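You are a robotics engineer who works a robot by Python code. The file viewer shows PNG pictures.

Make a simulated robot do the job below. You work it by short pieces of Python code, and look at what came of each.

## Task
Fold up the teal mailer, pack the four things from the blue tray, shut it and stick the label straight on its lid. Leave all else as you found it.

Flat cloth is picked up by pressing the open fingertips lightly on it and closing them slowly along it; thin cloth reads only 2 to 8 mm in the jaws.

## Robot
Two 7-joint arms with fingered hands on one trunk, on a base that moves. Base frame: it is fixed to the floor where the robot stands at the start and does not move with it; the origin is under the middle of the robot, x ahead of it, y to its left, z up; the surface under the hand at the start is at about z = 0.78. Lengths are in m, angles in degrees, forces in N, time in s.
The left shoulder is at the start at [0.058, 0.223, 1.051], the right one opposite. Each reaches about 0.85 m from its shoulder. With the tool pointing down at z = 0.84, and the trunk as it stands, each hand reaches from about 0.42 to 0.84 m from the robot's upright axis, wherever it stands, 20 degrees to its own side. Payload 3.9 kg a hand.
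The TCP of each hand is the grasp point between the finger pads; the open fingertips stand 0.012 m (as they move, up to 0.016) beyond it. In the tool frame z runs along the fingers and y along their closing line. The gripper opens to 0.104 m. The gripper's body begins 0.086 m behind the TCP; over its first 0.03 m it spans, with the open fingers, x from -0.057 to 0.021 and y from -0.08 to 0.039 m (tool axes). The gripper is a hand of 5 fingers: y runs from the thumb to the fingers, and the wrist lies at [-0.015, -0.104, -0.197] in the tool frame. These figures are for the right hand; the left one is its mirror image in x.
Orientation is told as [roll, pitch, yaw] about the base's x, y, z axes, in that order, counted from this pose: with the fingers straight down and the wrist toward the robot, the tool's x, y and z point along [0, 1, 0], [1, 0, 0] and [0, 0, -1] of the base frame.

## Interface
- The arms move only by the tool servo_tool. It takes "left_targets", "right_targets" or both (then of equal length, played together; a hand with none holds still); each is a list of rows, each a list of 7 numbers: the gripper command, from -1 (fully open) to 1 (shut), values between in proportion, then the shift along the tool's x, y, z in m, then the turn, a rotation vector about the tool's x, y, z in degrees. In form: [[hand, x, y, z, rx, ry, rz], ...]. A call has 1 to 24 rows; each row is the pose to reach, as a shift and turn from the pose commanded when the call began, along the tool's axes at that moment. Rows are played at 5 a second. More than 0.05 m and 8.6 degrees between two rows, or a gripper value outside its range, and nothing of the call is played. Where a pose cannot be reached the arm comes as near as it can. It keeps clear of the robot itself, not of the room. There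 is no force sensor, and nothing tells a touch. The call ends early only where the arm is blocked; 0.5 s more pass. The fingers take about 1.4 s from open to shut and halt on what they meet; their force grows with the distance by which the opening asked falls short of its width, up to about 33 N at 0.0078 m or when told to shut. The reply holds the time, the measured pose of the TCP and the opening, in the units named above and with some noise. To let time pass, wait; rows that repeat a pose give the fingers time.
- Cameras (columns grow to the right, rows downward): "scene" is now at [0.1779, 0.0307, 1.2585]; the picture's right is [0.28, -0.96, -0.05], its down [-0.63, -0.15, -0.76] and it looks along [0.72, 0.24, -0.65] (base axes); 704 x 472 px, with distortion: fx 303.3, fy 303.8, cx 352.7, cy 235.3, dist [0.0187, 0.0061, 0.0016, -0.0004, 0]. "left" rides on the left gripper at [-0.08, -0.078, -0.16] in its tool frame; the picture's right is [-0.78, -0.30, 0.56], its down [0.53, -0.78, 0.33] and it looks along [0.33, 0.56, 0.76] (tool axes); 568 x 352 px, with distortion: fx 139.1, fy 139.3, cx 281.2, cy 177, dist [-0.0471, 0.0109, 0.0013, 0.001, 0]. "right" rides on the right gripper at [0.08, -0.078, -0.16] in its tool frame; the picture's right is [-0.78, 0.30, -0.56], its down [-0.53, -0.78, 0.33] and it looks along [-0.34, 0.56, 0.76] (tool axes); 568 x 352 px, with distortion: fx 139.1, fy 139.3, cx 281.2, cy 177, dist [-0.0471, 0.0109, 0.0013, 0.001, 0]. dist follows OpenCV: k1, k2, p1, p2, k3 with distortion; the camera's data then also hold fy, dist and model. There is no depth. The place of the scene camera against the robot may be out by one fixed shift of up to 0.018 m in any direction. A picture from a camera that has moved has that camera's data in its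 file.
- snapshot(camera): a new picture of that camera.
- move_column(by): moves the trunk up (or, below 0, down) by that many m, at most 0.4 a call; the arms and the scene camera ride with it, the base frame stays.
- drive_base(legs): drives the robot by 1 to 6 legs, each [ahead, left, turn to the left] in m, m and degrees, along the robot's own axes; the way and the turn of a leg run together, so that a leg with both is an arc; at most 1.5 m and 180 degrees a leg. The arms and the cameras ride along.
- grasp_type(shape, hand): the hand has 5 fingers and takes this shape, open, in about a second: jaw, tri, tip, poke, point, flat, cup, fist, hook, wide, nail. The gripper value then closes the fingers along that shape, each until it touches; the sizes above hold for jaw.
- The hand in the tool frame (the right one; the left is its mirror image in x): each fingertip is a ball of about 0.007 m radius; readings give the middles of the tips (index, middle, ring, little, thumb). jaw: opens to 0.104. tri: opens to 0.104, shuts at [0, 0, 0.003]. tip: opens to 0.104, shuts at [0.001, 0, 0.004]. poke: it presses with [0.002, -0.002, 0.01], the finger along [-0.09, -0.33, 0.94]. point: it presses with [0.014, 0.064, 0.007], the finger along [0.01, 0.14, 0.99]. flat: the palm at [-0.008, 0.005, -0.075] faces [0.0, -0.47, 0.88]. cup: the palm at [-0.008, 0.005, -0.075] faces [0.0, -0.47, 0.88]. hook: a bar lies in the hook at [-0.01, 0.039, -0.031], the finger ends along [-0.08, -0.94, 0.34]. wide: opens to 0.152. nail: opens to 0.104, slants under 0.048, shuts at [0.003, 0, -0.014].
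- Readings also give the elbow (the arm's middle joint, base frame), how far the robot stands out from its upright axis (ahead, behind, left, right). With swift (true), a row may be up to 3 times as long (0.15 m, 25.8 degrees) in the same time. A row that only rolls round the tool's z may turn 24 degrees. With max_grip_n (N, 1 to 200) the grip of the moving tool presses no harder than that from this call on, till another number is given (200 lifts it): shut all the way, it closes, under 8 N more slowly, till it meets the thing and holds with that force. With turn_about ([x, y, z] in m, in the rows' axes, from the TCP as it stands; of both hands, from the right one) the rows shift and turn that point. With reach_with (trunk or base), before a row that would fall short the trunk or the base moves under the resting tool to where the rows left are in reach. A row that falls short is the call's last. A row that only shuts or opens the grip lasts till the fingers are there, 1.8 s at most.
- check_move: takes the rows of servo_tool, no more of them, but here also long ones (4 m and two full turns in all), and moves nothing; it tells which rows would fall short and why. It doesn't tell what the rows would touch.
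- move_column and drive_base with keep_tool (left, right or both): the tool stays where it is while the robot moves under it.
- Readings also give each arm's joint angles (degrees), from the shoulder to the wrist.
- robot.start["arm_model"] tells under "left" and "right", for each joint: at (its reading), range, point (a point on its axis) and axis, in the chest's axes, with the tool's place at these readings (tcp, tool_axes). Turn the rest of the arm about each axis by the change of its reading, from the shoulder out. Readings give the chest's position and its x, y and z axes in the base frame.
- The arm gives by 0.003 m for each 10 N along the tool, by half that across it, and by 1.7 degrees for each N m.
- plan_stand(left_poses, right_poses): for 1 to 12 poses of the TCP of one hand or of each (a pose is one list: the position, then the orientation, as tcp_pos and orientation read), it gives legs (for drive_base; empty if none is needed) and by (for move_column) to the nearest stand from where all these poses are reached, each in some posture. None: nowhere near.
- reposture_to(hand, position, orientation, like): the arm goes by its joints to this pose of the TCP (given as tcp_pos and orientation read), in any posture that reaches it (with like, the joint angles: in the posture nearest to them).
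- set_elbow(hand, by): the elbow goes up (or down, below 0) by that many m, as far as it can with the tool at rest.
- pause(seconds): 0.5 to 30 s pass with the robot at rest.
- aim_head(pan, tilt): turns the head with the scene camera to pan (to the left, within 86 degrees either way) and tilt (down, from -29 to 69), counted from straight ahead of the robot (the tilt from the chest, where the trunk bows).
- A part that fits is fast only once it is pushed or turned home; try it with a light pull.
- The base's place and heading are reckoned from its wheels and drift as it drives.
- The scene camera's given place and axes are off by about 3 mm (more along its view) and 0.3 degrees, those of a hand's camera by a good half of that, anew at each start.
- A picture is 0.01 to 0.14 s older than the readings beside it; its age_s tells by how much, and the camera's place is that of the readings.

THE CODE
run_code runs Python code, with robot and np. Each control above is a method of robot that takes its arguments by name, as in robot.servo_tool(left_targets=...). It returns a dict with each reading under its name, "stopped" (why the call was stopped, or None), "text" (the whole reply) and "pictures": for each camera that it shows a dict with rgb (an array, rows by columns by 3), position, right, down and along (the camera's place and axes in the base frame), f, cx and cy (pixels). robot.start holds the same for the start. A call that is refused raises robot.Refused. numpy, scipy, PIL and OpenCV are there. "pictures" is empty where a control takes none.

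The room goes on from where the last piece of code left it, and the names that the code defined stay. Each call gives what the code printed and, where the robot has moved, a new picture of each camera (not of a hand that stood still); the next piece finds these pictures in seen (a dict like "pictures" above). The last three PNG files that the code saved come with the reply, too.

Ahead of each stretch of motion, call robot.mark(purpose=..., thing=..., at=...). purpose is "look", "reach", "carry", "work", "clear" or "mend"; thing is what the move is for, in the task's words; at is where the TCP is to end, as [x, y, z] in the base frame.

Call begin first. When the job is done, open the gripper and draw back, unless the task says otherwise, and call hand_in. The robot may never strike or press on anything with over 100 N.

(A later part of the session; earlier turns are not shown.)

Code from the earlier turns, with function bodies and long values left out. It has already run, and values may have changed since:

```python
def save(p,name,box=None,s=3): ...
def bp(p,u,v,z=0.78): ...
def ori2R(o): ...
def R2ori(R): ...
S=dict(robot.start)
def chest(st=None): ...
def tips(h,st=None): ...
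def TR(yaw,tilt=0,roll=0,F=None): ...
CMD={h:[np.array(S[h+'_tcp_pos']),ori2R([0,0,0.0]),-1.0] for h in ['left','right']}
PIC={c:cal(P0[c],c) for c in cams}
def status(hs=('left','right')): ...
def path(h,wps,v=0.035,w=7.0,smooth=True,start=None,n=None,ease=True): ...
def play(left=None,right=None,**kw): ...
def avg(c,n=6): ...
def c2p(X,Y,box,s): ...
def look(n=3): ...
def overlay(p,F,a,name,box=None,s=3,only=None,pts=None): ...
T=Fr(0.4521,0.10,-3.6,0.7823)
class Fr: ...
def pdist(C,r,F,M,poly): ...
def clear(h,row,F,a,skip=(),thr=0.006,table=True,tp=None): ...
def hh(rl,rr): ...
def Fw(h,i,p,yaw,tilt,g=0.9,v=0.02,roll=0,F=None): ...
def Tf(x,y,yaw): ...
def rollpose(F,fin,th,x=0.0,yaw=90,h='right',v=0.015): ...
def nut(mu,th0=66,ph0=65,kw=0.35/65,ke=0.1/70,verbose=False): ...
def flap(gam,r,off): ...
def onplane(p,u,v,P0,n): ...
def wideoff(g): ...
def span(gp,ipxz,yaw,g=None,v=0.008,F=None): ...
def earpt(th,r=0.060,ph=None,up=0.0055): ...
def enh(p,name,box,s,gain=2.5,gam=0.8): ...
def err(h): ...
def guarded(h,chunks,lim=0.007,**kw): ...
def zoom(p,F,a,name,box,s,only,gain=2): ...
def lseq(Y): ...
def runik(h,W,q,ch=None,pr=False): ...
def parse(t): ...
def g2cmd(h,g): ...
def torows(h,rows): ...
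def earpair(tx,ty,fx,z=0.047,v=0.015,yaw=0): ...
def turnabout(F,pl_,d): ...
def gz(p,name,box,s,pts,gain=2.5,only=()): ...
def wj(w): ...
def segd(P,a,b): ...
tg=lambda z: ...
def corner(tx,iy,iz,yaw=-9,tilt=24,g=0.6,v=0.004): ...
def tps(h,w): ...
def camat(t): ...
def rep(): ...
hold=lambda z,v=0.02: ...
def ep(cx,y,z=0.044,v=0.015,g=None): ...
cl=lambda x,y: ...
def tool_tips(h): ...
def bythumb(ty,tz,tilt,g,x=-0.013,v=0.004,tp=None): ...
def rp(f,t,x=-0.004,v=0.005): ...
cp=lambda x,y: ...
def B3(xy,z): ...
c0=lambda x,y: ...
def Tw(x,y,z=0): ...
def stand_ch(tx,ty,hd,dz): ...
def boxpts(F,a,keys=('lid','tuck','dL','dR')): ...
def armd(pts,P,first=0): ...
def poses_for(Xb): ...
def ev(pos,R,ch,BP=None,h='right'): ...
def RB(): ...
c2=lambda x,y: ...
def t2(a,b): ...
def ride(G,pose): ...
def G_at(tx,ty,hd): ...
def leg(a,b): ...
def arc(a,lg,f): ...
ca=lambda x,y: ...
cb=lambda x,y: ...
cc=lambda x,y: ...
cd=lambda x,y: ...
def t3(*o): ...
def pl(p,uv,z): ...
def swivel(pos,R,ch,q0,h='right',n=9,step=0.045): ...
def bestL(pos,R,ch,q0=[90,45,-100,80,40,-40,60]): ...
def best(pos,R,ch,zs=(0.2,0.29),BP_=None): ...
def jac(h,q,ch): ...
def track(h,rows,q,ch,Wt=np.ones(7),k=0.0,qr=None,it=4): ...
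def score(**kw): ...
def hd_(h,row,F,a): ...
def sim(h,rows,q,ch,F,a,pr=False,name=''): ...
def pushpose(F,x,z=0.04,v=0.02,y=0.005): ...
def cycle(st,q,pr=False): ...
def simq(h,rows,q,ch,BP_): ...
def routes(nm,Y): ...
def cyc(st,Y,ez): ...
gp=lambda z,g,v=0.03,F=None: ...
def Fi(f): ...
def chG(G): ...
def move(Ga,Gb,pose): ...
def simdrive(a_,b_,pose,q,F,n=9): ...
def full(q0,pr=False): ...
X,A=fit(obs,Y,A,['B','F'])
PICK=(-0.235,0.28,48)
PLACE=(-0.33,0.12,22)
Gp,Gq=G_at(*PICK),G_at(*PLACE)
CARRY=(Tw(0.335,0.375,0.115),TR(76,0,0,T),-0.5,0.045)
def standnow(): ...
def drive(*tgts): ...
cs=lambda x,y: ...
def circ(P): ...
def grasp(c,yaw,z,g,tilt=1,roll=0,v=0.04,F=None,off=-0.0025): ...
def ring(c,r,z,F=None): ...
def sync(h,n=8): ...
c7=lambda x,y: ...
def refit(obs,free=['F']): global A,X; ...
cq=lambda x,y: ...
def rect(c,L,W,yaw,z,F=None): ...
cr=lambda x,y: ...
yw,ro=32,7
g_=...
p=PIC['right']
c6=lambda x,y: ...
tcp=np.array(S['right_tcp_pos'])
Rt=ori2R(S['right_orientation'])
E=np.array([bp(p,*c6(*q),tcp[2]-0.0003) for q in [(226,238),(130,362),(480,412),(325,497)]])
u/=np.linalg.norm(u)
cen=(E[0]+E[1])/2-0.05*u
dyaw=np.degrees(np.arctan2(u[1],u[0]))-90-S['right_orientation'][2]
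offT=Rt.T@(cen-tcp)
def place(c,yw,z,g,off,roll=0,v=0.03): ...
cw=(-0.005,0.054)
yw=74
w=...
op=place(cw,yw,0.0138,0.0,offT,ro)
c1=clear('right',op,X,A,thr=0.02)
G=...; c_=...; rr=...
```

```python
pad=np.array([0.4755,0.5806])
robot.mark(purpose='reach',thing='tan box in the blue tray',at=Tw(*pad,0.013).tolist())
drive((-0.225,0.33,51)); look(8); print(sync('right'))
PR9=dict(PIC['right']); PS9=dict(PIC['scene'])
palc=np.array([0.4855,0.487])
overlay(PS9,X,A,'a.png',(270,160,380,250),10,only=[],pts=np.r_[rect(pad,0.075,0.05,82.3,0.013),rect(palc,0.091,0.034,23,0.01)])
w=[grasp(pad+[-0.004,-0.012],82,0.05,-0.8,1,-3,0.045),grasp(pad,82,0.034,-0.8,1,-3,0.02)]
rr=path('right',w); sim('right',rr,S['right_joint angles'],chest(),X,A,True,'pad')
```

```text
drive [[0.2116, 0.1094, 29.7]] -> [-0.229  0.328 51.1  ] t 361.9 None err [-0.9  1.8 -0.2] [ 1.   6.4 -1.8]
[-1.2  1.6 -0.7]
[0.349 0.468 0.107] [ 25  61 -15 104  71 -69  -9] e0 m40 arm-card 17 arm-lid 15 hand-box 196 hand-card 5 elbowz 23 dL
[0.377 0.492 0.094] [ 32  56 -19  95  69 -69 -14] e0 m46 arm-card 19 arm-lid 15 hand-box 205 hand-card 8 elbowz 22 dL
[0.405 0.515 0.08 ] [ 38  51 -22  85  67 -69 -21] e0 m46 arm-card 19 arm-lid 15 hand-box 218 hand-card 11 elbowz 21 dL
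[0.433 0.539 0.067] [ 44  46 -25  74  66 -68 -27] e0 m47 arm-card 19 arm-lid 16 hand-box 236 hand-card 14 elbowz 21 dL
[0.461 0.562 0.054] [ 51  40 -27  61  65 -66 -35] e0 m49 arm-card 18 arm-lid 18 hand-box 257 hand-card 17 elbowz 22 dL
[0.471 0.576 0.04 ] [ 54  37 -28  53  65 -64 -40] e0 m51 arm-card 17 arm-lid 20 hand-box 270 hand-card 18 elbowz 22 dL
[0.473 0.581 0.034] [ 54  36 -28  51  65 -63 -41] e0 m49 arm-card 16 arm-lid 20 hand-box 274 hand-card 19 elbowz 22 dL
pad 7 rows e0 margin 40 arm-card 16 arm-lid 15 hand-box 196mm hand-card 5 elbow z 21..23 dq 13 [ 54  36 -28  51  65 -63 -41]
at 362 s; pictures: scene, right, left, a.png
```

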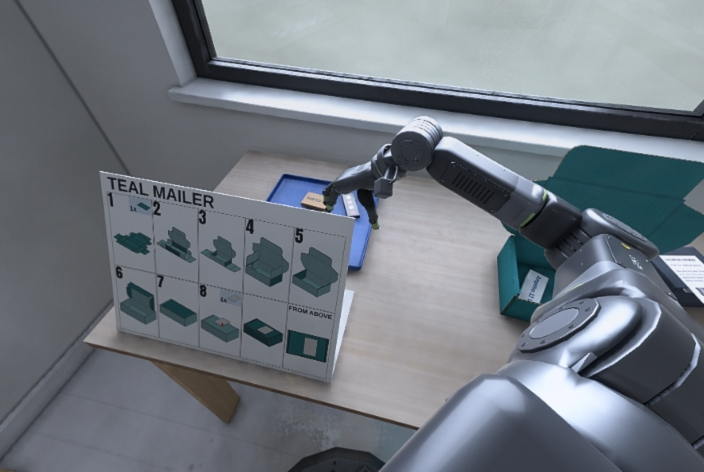

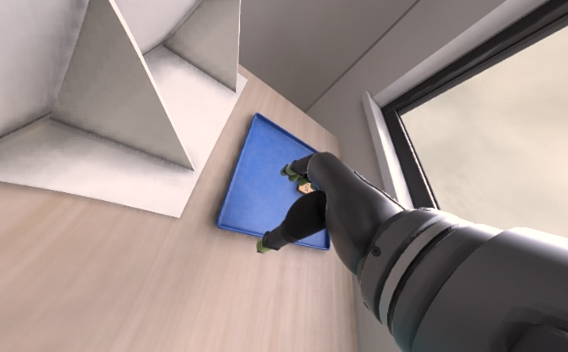

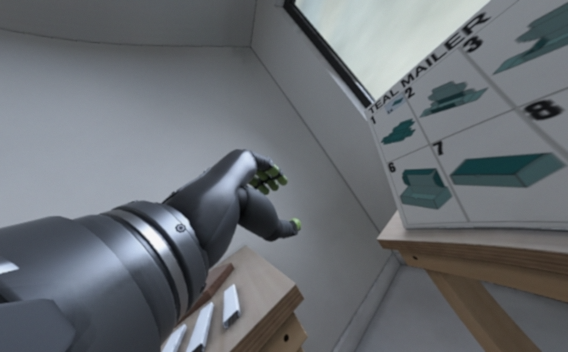

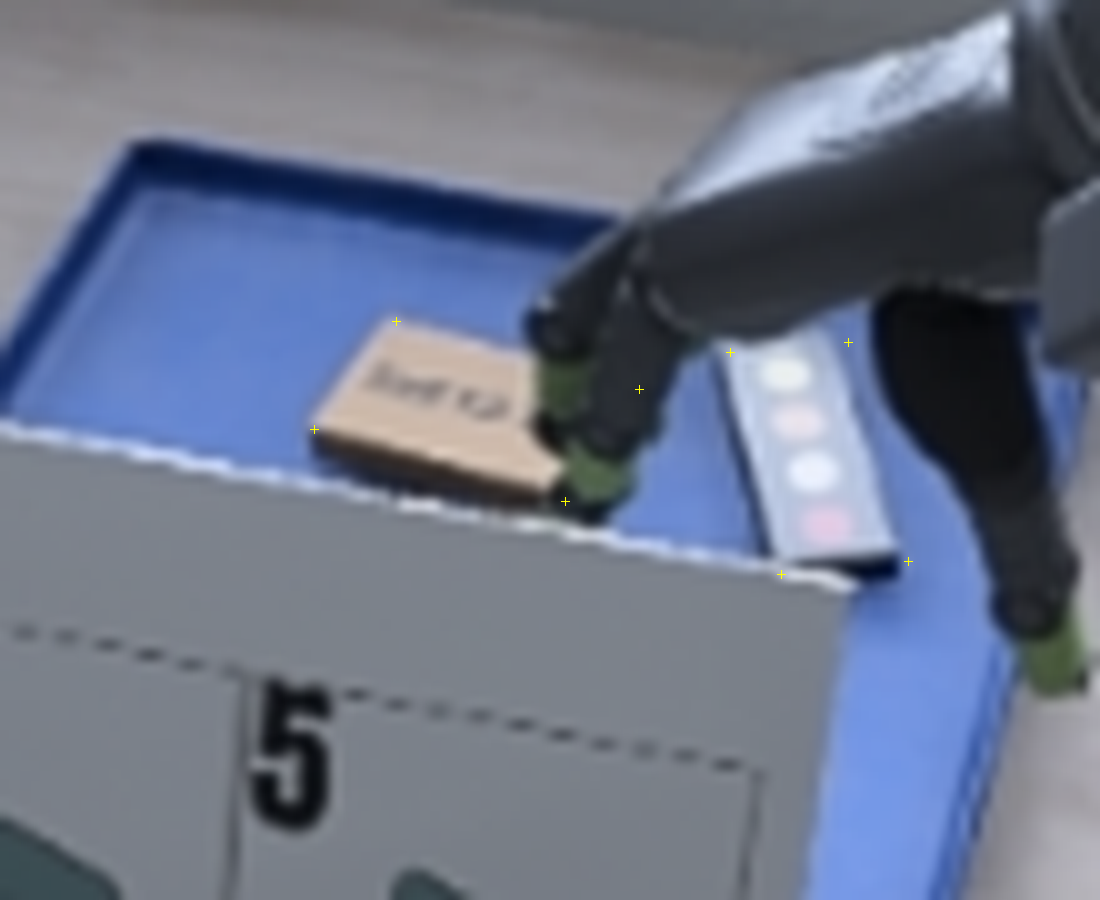

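```python
pad=np.array([0.4760,0.5810])
w=[grasp(pad+[-0.006,-0.014],81,0.05,-0.85,1,0,0.04,off=-0.004),grasp(pad,82,0.030,-0.85,1,0,0.015,off=-0.004)]
rr=path('right',w); play(right=rr); status(['right']); look(8); print(sync('right'))
tp=tips('right'); print(T.l(tp).round(4)); dn=tp.copy(); dn[:,2]=0.7823+0.009
overlay(PIC['right'],X,A,'c.png',(225,130,345,275),7,only=[],pts=np.r_[rect(pad,0.075,0.05,82.3,0.013),dn])
overlay(PIC['scene'],X,A,'a.png',(270,160,380,250),10,only=[],pts=np.r_[rect(pad,0.075,0.05,82.3,0.013),rect(palc,0.091,0.034,23,0.01)])
```

```text
right B [0.4992 0.4496 0.0331] ori [0.1, -1.1, 78.4] err [0.9 0.9 0.8] 0.1 deg w 0.0965 jaw q [55.5, 35.0, -26.7, 46.9, 67.2, -64.3, -43.2]
t 363.9 stopped None chest [0.2363, 0.4334, 1.1587]
[0.5 1.3 1. ]
[[0.4743 0.6384 0.0276]
 [0.492  0.6354 0.0279]
 [0.5078 0.6341 0.0317]
 [0.5215 0.6268 0.0482]
 [0.4653 0.5273 0.0271]]
at 364 s; pictures: scene, right, c.png, a.png
```

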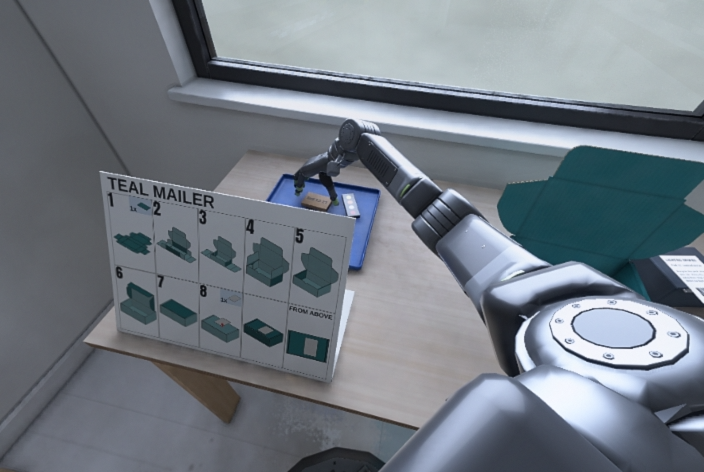

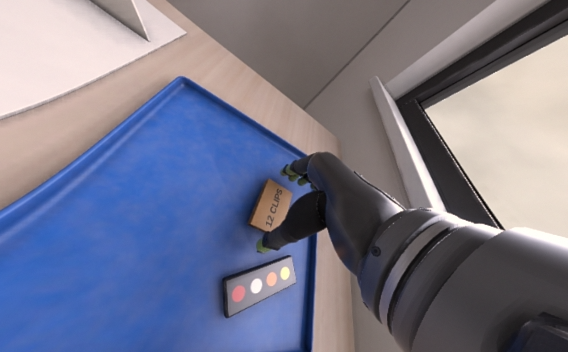

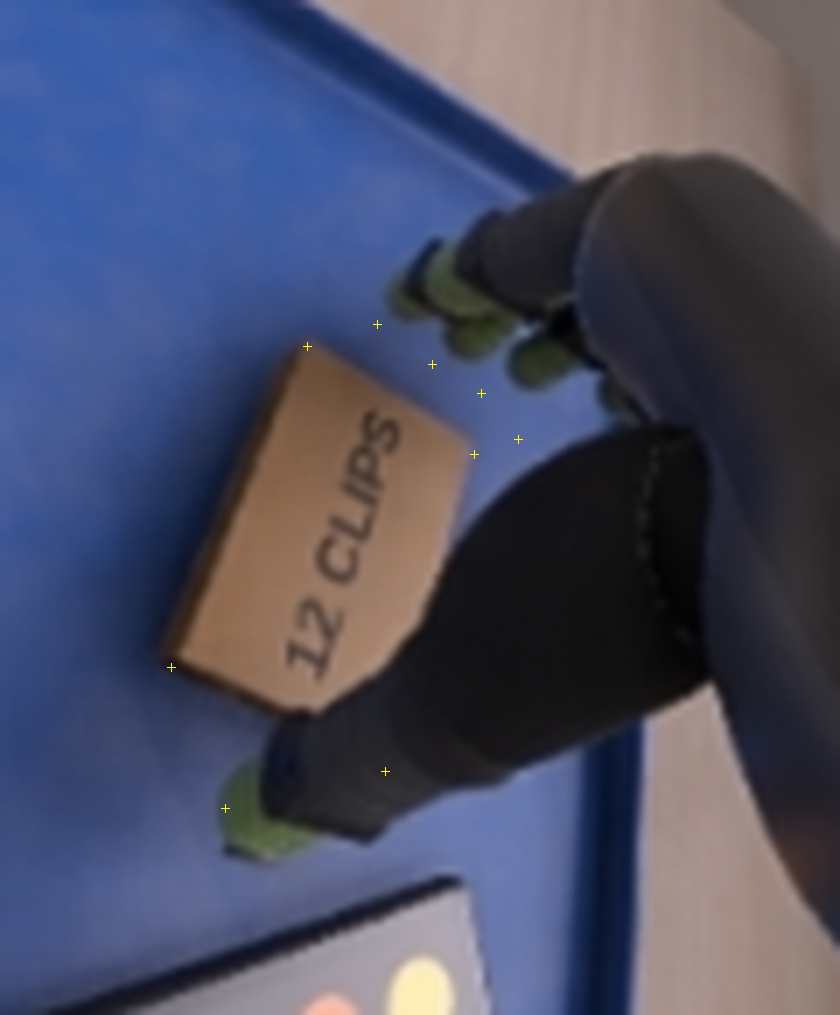

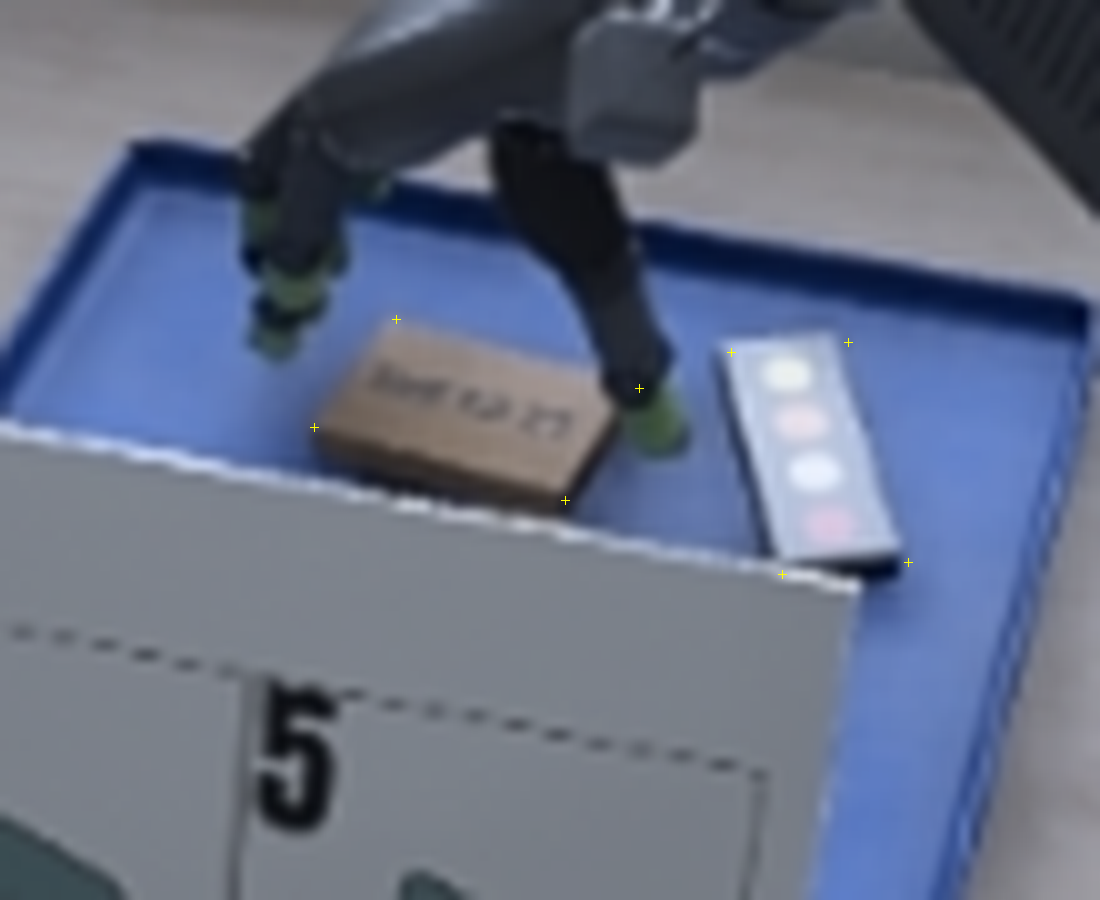

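```python
_=avg('right',16); PR10=dict(PIC['right']); _=avg('scene',12); PS10=dict(PIC['scene'])
save(PR10,'a.png',(210,245,310,325),11)
r0=CMD['right']; pz=r0[0]+T.R@np.array([0.001,0.0,-0.0187])
rr=path('right',[(pz,r0[1],-0.8,0.008)],n=3,ease=False)
play(right=rr+[(pz,r0[1],0.1)],max_grip_n=14); status(['right']); print(S['right_fingertips']); print(T.l(tips('right')).round(4)); zg=T.l(S['right_tcp_pos'])[2]
_=avg('right',6); overlay(PIC['right'],X,A,'b.png',(225,130,345,275),6,only=[],pts=rect(pad,0.075,0.05,82.3,0.013))
if 0.066<S['right_width']<0.085:
    robot.mark(purpose='carry',thing='clip box',at=X.w((0,-0.037,0.026)).tolist())
    g_=0.1; play(right=path('right',[(pz+T.R@np.array([-0.003,-0.003,0.03]),r0[1],g_,0.01)],n=4))
    print(S['right_width'],S['right_fingertips']); _=avg('right',8); save(PIC['right'],'c.png',(225,130,345,275),6)
```

```text
right B [0.5018 0.447  0.0157] ori [-0.1, -1.0, 78.4] err [ 2.6 -2.1  1.1] 0.1 deg w 0.068 jaw q [55.5, 33.8, -26.5, 43.2, 67.4, -62.6, -46.2]
t 366.2 stopped None chest [0.2359, 0.4332, 1.1587]
[[0.0053, 0.0427, 0.0042], [-0.0112, 0.0434, 0.004], [-0.0278, 0.0428, 0.0003], [-0.0421, 0.0393, -0.0117], [-0.0002, -0.0428, 0.0029]]
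[[0.4769 0.624  0.0099]
 [0.4933 0.6224 0.0102]
 [0.5096 0.6195 0.0139]
 [0.5233 0.6138 0.0259]
 [0.4704 0.5386 0.0098]]
0.0674 [[0.0059, 0.0419, 0.0043], [-0.0112, 0.0434, 0.004], [-0.0278, 0.0428, 0.0003], [-0.0421, 0.0393, -0.0117], [-0.0002, -0.0428, 0.0029]]
at 368 s; pictures: scene, right, a.png, b.png, c.png
```

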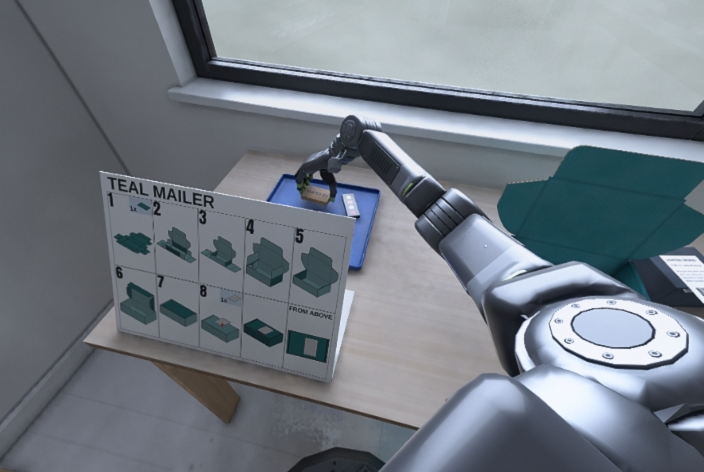

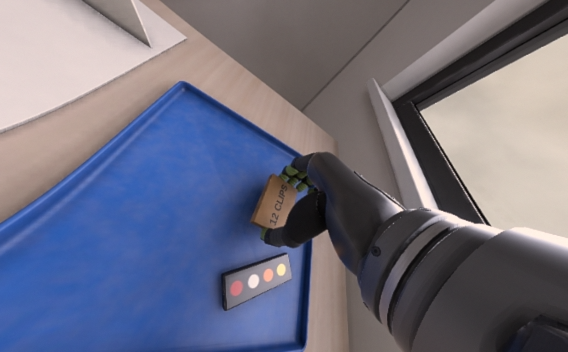

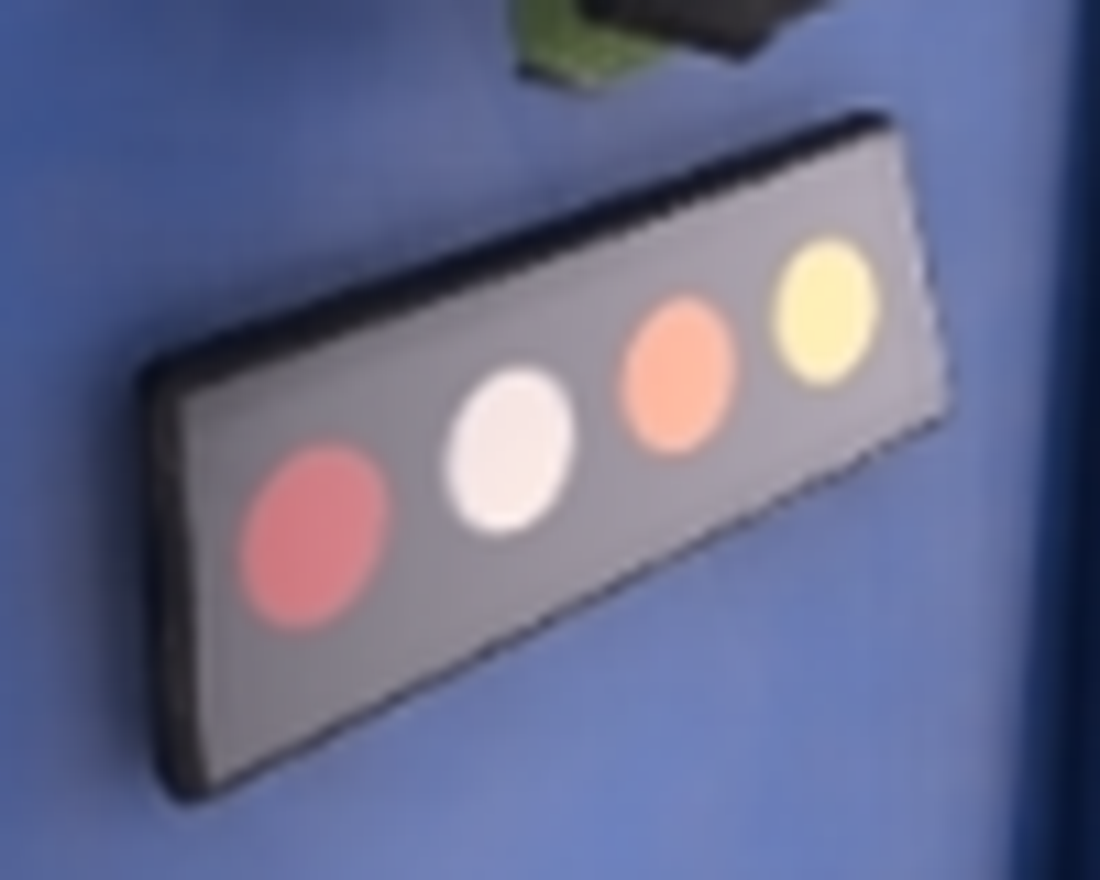

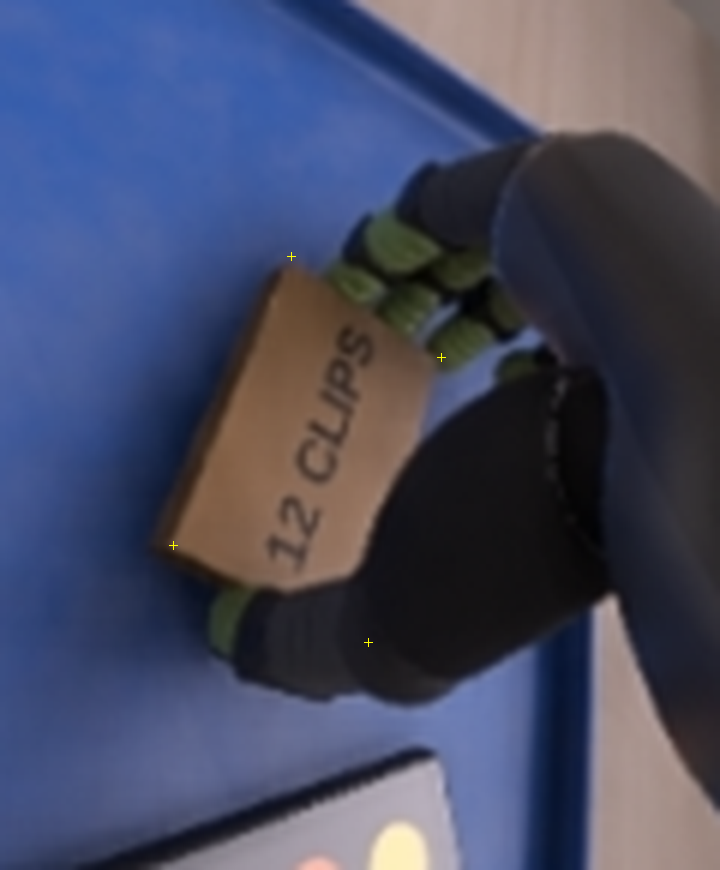

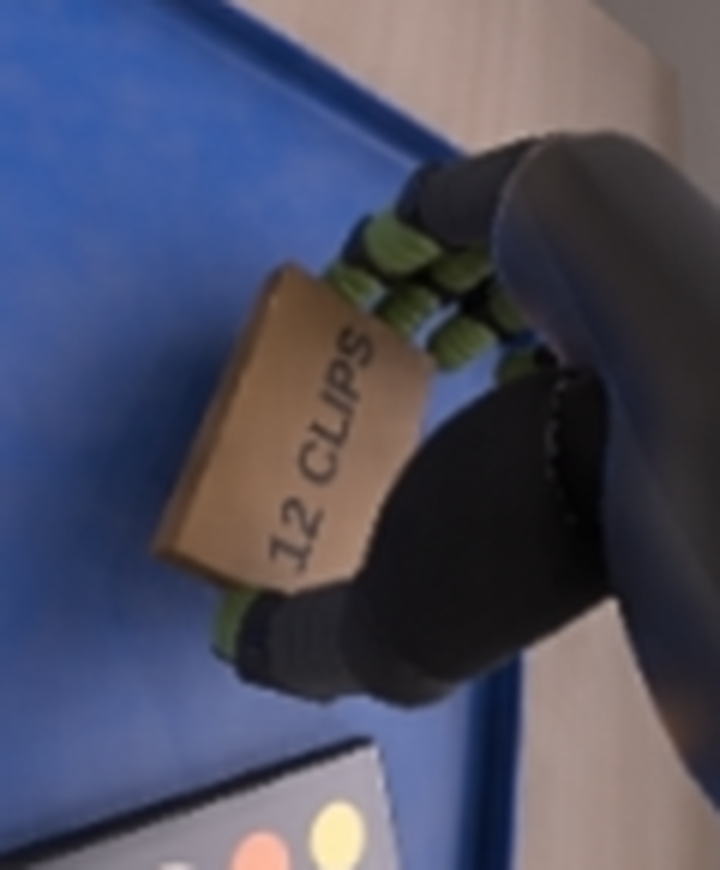

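```python
import inspect
print(CARRY, PICK, PLACE)
print(A)
status()
```

```text
(array([0.8099854, 0.4532252, 0.8973   ]), array([[-0.95319067,  0.30236989,  0.        ],
       [ 0.30236989,  0.95319067,  0.        ],
       [ 0.        ,  0.        , -1.        ]]), -0.5, 0.045) (-0.235, 0.28, 48) (-0.33, 0.12, 22)
{'F': 84.04461441355741, 'B': 84.8032950005436, 'eBR': 90, 'lid': 1.5, 'eFR': 90, 'oR': 90, 'sR': 90, 'iR': 90, 'eBL': 90, 'eFL': 90, 'oL': 90, 'sL': 90, 'iL': 90}
left B [-0.016   0.8929  0.1769] ori [-0.2, -61.6, 39.1] err [ 1.3  6.7 -2. ] 0.6 deg w 0.0515 jaw q [-10.7, 69.8, -25.9, 134.1, -66.6, -47.3, 115.1]
right B [0.4986 0.4447 0.0433] ori [-0.1, -1.1, 78.4] err [ 3.2 -2.4 -1.3] 0.1 deg w 0.0674 jaw q [55.2, 35.9, -26.2, 49.2, 66.9, -65.6, -41.8]
t 368.0 stopped None chest [0.2363, 0.4333, 1.1587]
at 368 s; pictures: none, as the robot has not moved
```

```python
cp=move(Gp,RB(),CARRY); 
p0=CMD['right'][0]
rows=path('right',[(p0+np.array([0,0,0.03])+0.15*(cp[0]-p0)*np.array([1,1,0]),None,g_,0.04),(cp[0],cp[1],g_,0.045)])
q=np.array(S['right_joint angles'],float)
q2=sim('right',rows,q,chest(),X,A,name='carry')
Rb=RB(); 
try:
    chn=chest()
    ptsL=jac('left',np.array(S['left_joint angles'],float),chn)[2]
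    simdrive(tuple(standnow()),PLACE,cp,q2,X)
except Exception as e: print('err',e)
```

```text
carry 6 rows e0 margin 35 arm-card 16 arm-lid 15 hand-box 193mm hand-card 4 elbow z 21..24 dq 13 [ 21  64 -11 109  72 -68  -6]
drive [-0.2073, -0.1079, -29.1] hand-box 3 hand-card 4 arm-lid 14 arm-card 16 left-card 13 left ymax 72
at 368 s; pictures: none, as the robot has not moved
```

```python
robot.mark(purpose='carry',thing='clip box from the blue tray into the mailer',at=[float(v) for v in X.w((0,-0.037,0.0255))])
r=play(right=rows); print(S['right_width'])
if not r['stopped'] and S['right_width']>0.06:
    drive(PLACE)
    look(3); status()
    overlay(PIC['scene'],X,A,'a.png',(200,40,500,300),4)
    overlay(PIC['right'],X,A,'b.png',(180,60,440,340),4)
```

```text
0.0674
drive [[-0.2073, -0.1079, -29.1]] -> [-0.329  0.13  22.4  ] t 372.6 None err [-2.  -5.2 -1.6] [ 0.7  0.4 -0.4]
left B [0.0067 0.5689 0.1785] ori [-0.1, -61.7, 10.5] err [ 0.7  0.4 -0.4] 0.4 deg w 0.0515 jaw q [-10.7, 70.0, -25.9, 134.2, -66.5, -47.4, 115.1]
right B [ 0.0593 -0.0518  0.1157] ori [-0.2, 0.0, 46.7] err [-2.  -5.2 -1.6] 0.2 deg w 0.0674 jaw q [19.6, 65.1, -11.0, 109.0, 72.7, -67.1, -5.9]
t 372.6 stopped None chest [0.119, 0.2418, 1.1591]
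at 373 s; pictures: scene, right, left, a.png, b.png
```

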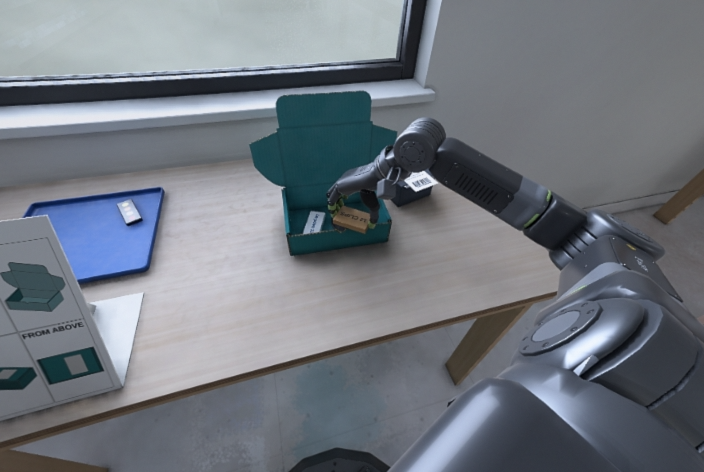

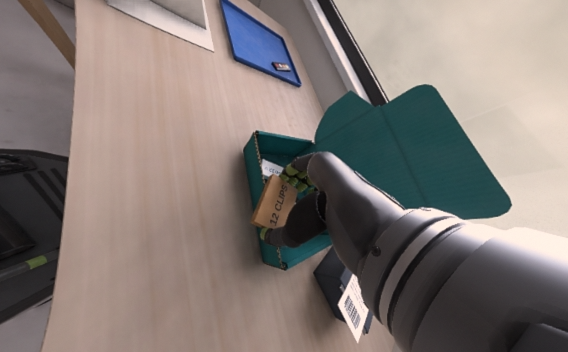

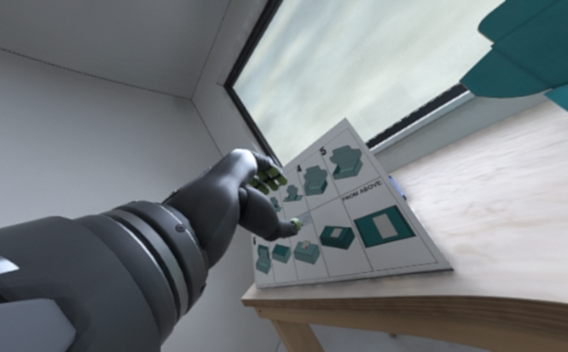

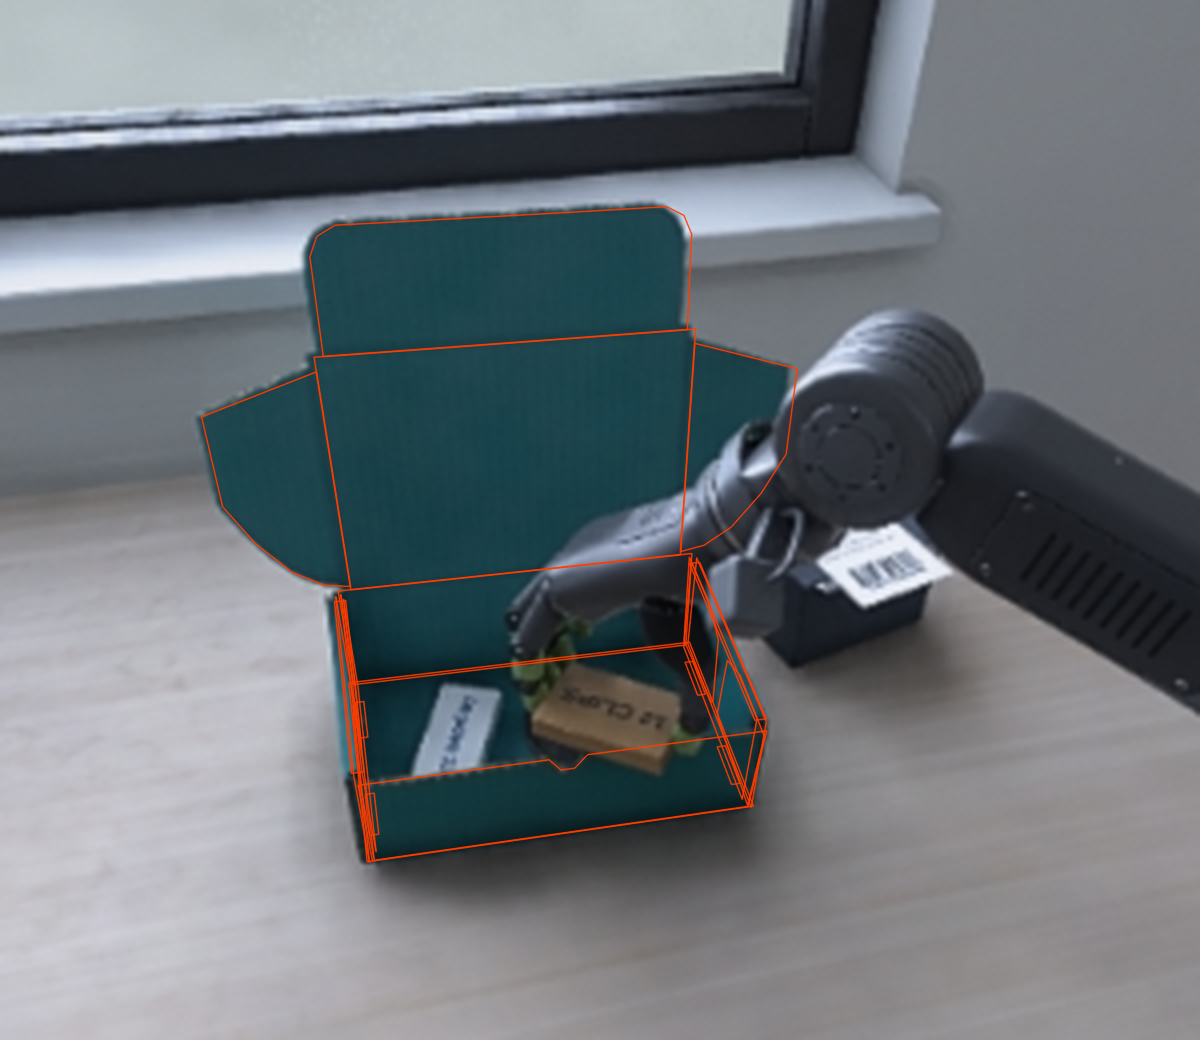

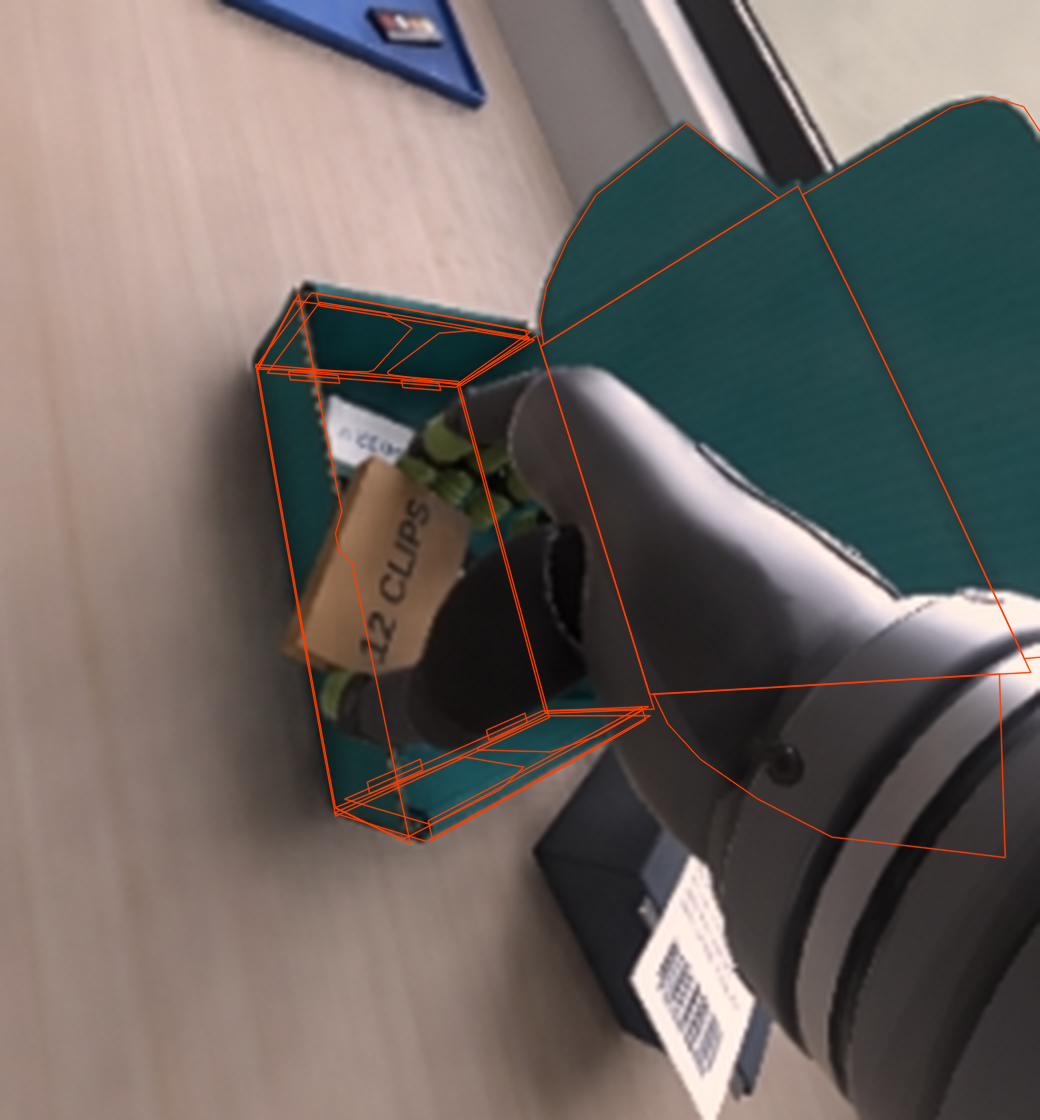

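```python
print(sync('right'))
o=X.w((0,0.003,0)); X=Fr(o[0],o[1],X.yaw,X.o[2]) if True else X
print(T.l(X.o),X.yaw-T.yaw)
gw=lambda w:1-2*w/0.104
print(X.l(CMD['right'][0]))
for yw in (10,20,30,40,50,55):
    e=grasp((0,-0.037),yw,0.0255,g_,F=X,off=-0.004)
    print(yw,[ (round(hd_('right',(e[0],e[1],g),X,A)[0][0]*1000),hd_('right',(e[0],e[1],g),X,A)[0][1]) for g in (gw(0.0675),gw(0.085),gw(0.09))])
```

```text
[-1.4 -5.3 -1.9]
[ 0.32019038 -0.01757825  0.        ] -3.2520647393332074
[-0.09376418 -0.02430269  0.11314011]
10 [(25, 'B'), (18, 'B'), (16, 'B')]
20 [(21, 'B'), (16, 'B'), (14, 'B')]
30 [(18, 'B'), (13, 'B'), (11, 'B')]
40 [(17, 'B'), (12, 'B'), (11, 'B')]
50 [(17, 'B'), (13, 'B'), (12, 'B')]
55 [(18, 'B'), (15, 'B'), (14, 'B')]
at 373 s; pictures: none, as the robot has not moved
```

```python
cc=(-0.004,-0.037); yw=45
w1=grasp((-0.02,-0.034),yw+2,0.104,g_,F=X,off=-0.004,v=0.04); w2=grasp(cc,yw,0.085,g_,F=X,off=-0.004,v=0.035); w3=grasp(cc,yw,0.04,g_,F=X,off=-0.004,v=0.03); w4=grasp(cc,yw,0.0258,g_,F=X,off=-0.004,v=0.012)
rows=path('right',[w1,w2,w3,w4])
q2=sim('right',[(p,R_,gw(0.0675)) for p,R_,g in rows],np.array(S['right_joint angles'],float),chest(),X,A,pr=True,name='place')
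r=play(right=rows)
look(3); status(('right',))
overlay(PIC['scene'],X,A,'a.png',(250,140,420,280),6,only=['F','B','oL','oR'])
save(PIC['right'],'b.png',(225,110,365,275),7)
```

```text
[ 0.244 -0.039  0.111] [ 23  63 -13 105  71 -68  -7] e0 m39 arm-card 52 arm-lid 20 hand-box 29 hand-card 42 elbowz 24 F
[ 0.278 -0.045  0.106] [ 29  59 -16  98  69 -68  -8] e0 m46 arm-card 52 arm-lid 17 hand-box 27 hand-card 44 elbowz 23 F
[ 0.305 -0.05   0.093] [ 32  56 -17  91  66 -67 -10] e0 m48 arm-card 53 arm-lid 15 hand-box 33 hand-card 44 elbowz 22 lid
[ 0.311 -0.051  0.068] [ 31  55 -18  88  65 -64 -11] e0 m51 arm-card 53 arm-lid 14 hand-box 24 hand-card 44 elbowz 21 lid
[ 0.311 -0.051  0.042] [ 29  53 -19  86  64 -61 -13] e0 m54 arm-card 53 arm-lid 14 hand-box 22 hand-card 44 elbowz 20 B
[ 0.311 -0.051  0.03 ] [ 28  53 -19  86  64 -60 -14] e0 m55 arm-card 54 arm-lid 14 hand-box 21 hand-card 44 elbowz 20 B
[ 0.311 -0.051  0.026] [ 28  52 -19  85  64 -60 -14] e0 m55 arm-card 54 arm-lid 14 hand-box 21 hand-card 44 elbowz 20 B
place 7 rows e0 margin 39 arm-card 52 arm-lid 14 hand-box 21mm hand-card 42 elbow z 20..24 dq 7 [ 28  52 -19  85  64 -60 -14]
right B [ 0.1377 -0.0943  0.0273] ori [-0.1, -1.0, 37.8] err [ 1.2  0.7 -0.8] 0.4 deg w 0.0684 jaw q [27.4, 52.8, -18.7, 85.4, 63.8, -59.5, -13.6]
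t 374.4 stopped None chest [0.12, 0.2438, 1.1581]
at 374 s; pictures: scene, right, a.png, b.png
```

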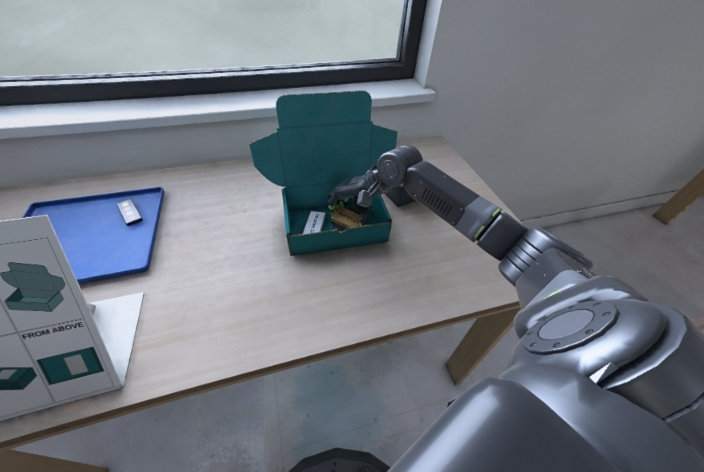

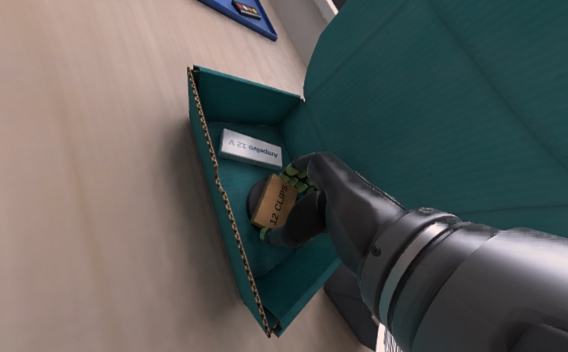

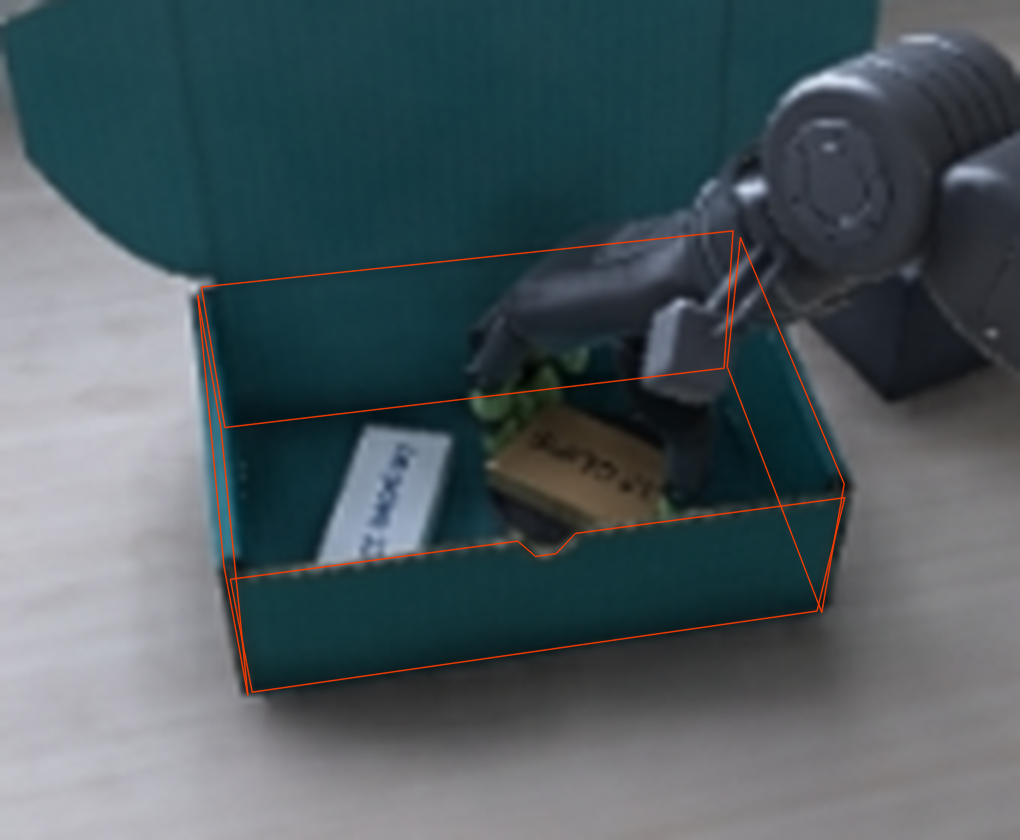

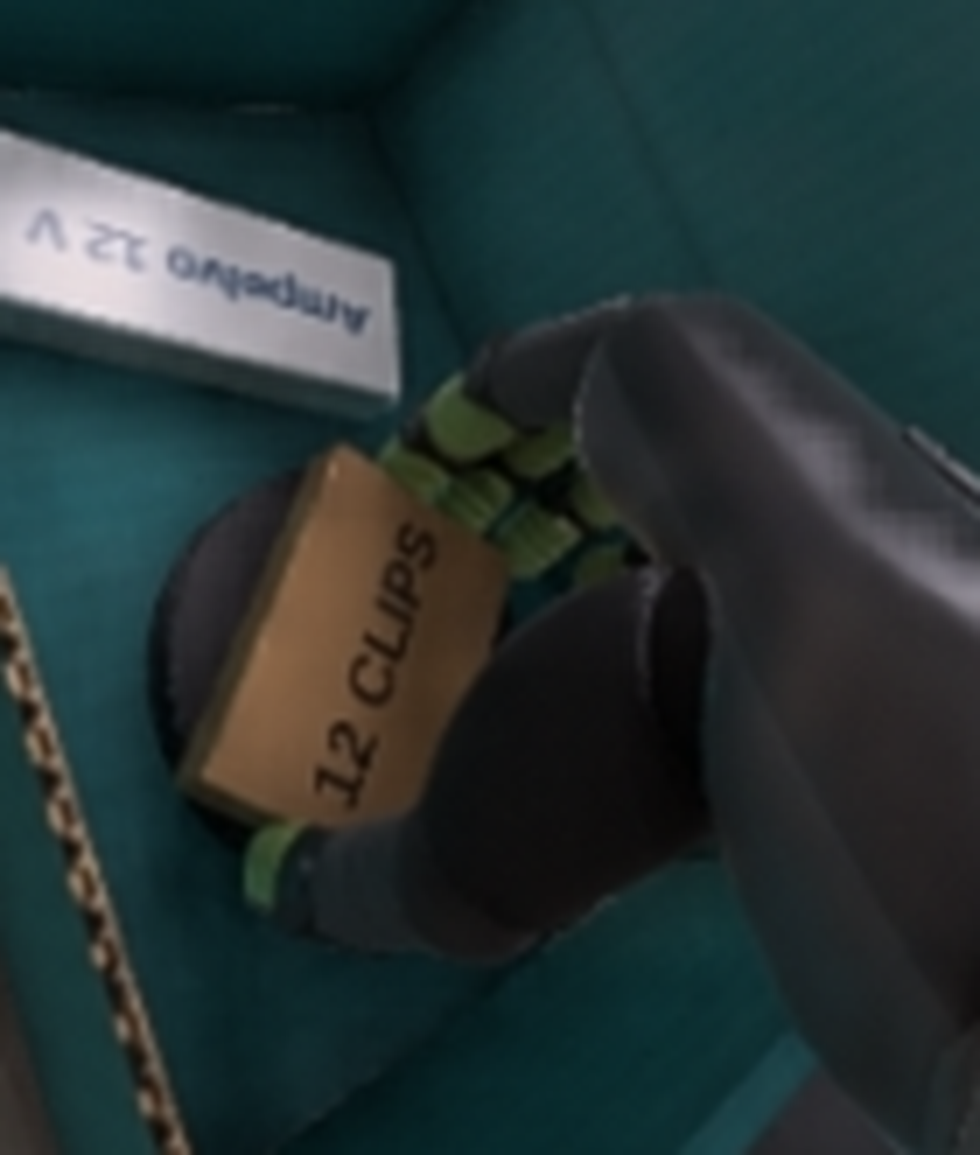

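```python
cp=move(Gp,RB(),CARRY)
robot.mark(purpose='clear',thing='clip box in the mailer',at=[float(v) for v in cp[0]])
p0,R0_,_=CMD['right']
go=gw(0.086)
rows=[(p0,R0_,go)]
up=grasp(cc,yw,0.088,go,F=X,off=-0.004,v=0.035); w1=grasp((-0.025,-0.034),yw+2,0.106,go,F=X,off=-0.004,v=0.04)
rows+=path('right',[(p0+np.array([0,0,0.02]),R0_,go,0.02),up,w1,(cp[0],cp[1],gw(0.062),0.045)],start=(p0,R0_,go))
sim('right',rows,np.array(S['right_joint angles'],float),chest(),X,A,name='out')
r=play(right=rows); look(3); status(('right',))
save(PIC['scene'],'a.png',(250,140,420,280),6)
save(PIC['right'],'b.png',(225,110,365,275),7)
```

```text
out 7 rows e0 margin 35 arm-card 51 arm-lid 14 hand-box 16mm hand-card 41 elbow z 20..24 dq 8 [ 21  64 -12 109  72 -68  -5]
right B [ 0.0643 -0.0511  0.1159] ori [-0.4, 0.1, 46.7] err [ 2.6 -3.1 -1.4] 0.4 deg w 0.0611 jaw q [21.5, 64.3, -12.1, 108.5, 72.0, -68.1, -5.7]
t 377.2 stopped None chest [0.1198, 0.2437, 1.1581]
at 377 s; pictures: scene, right, a.png, b.png
```

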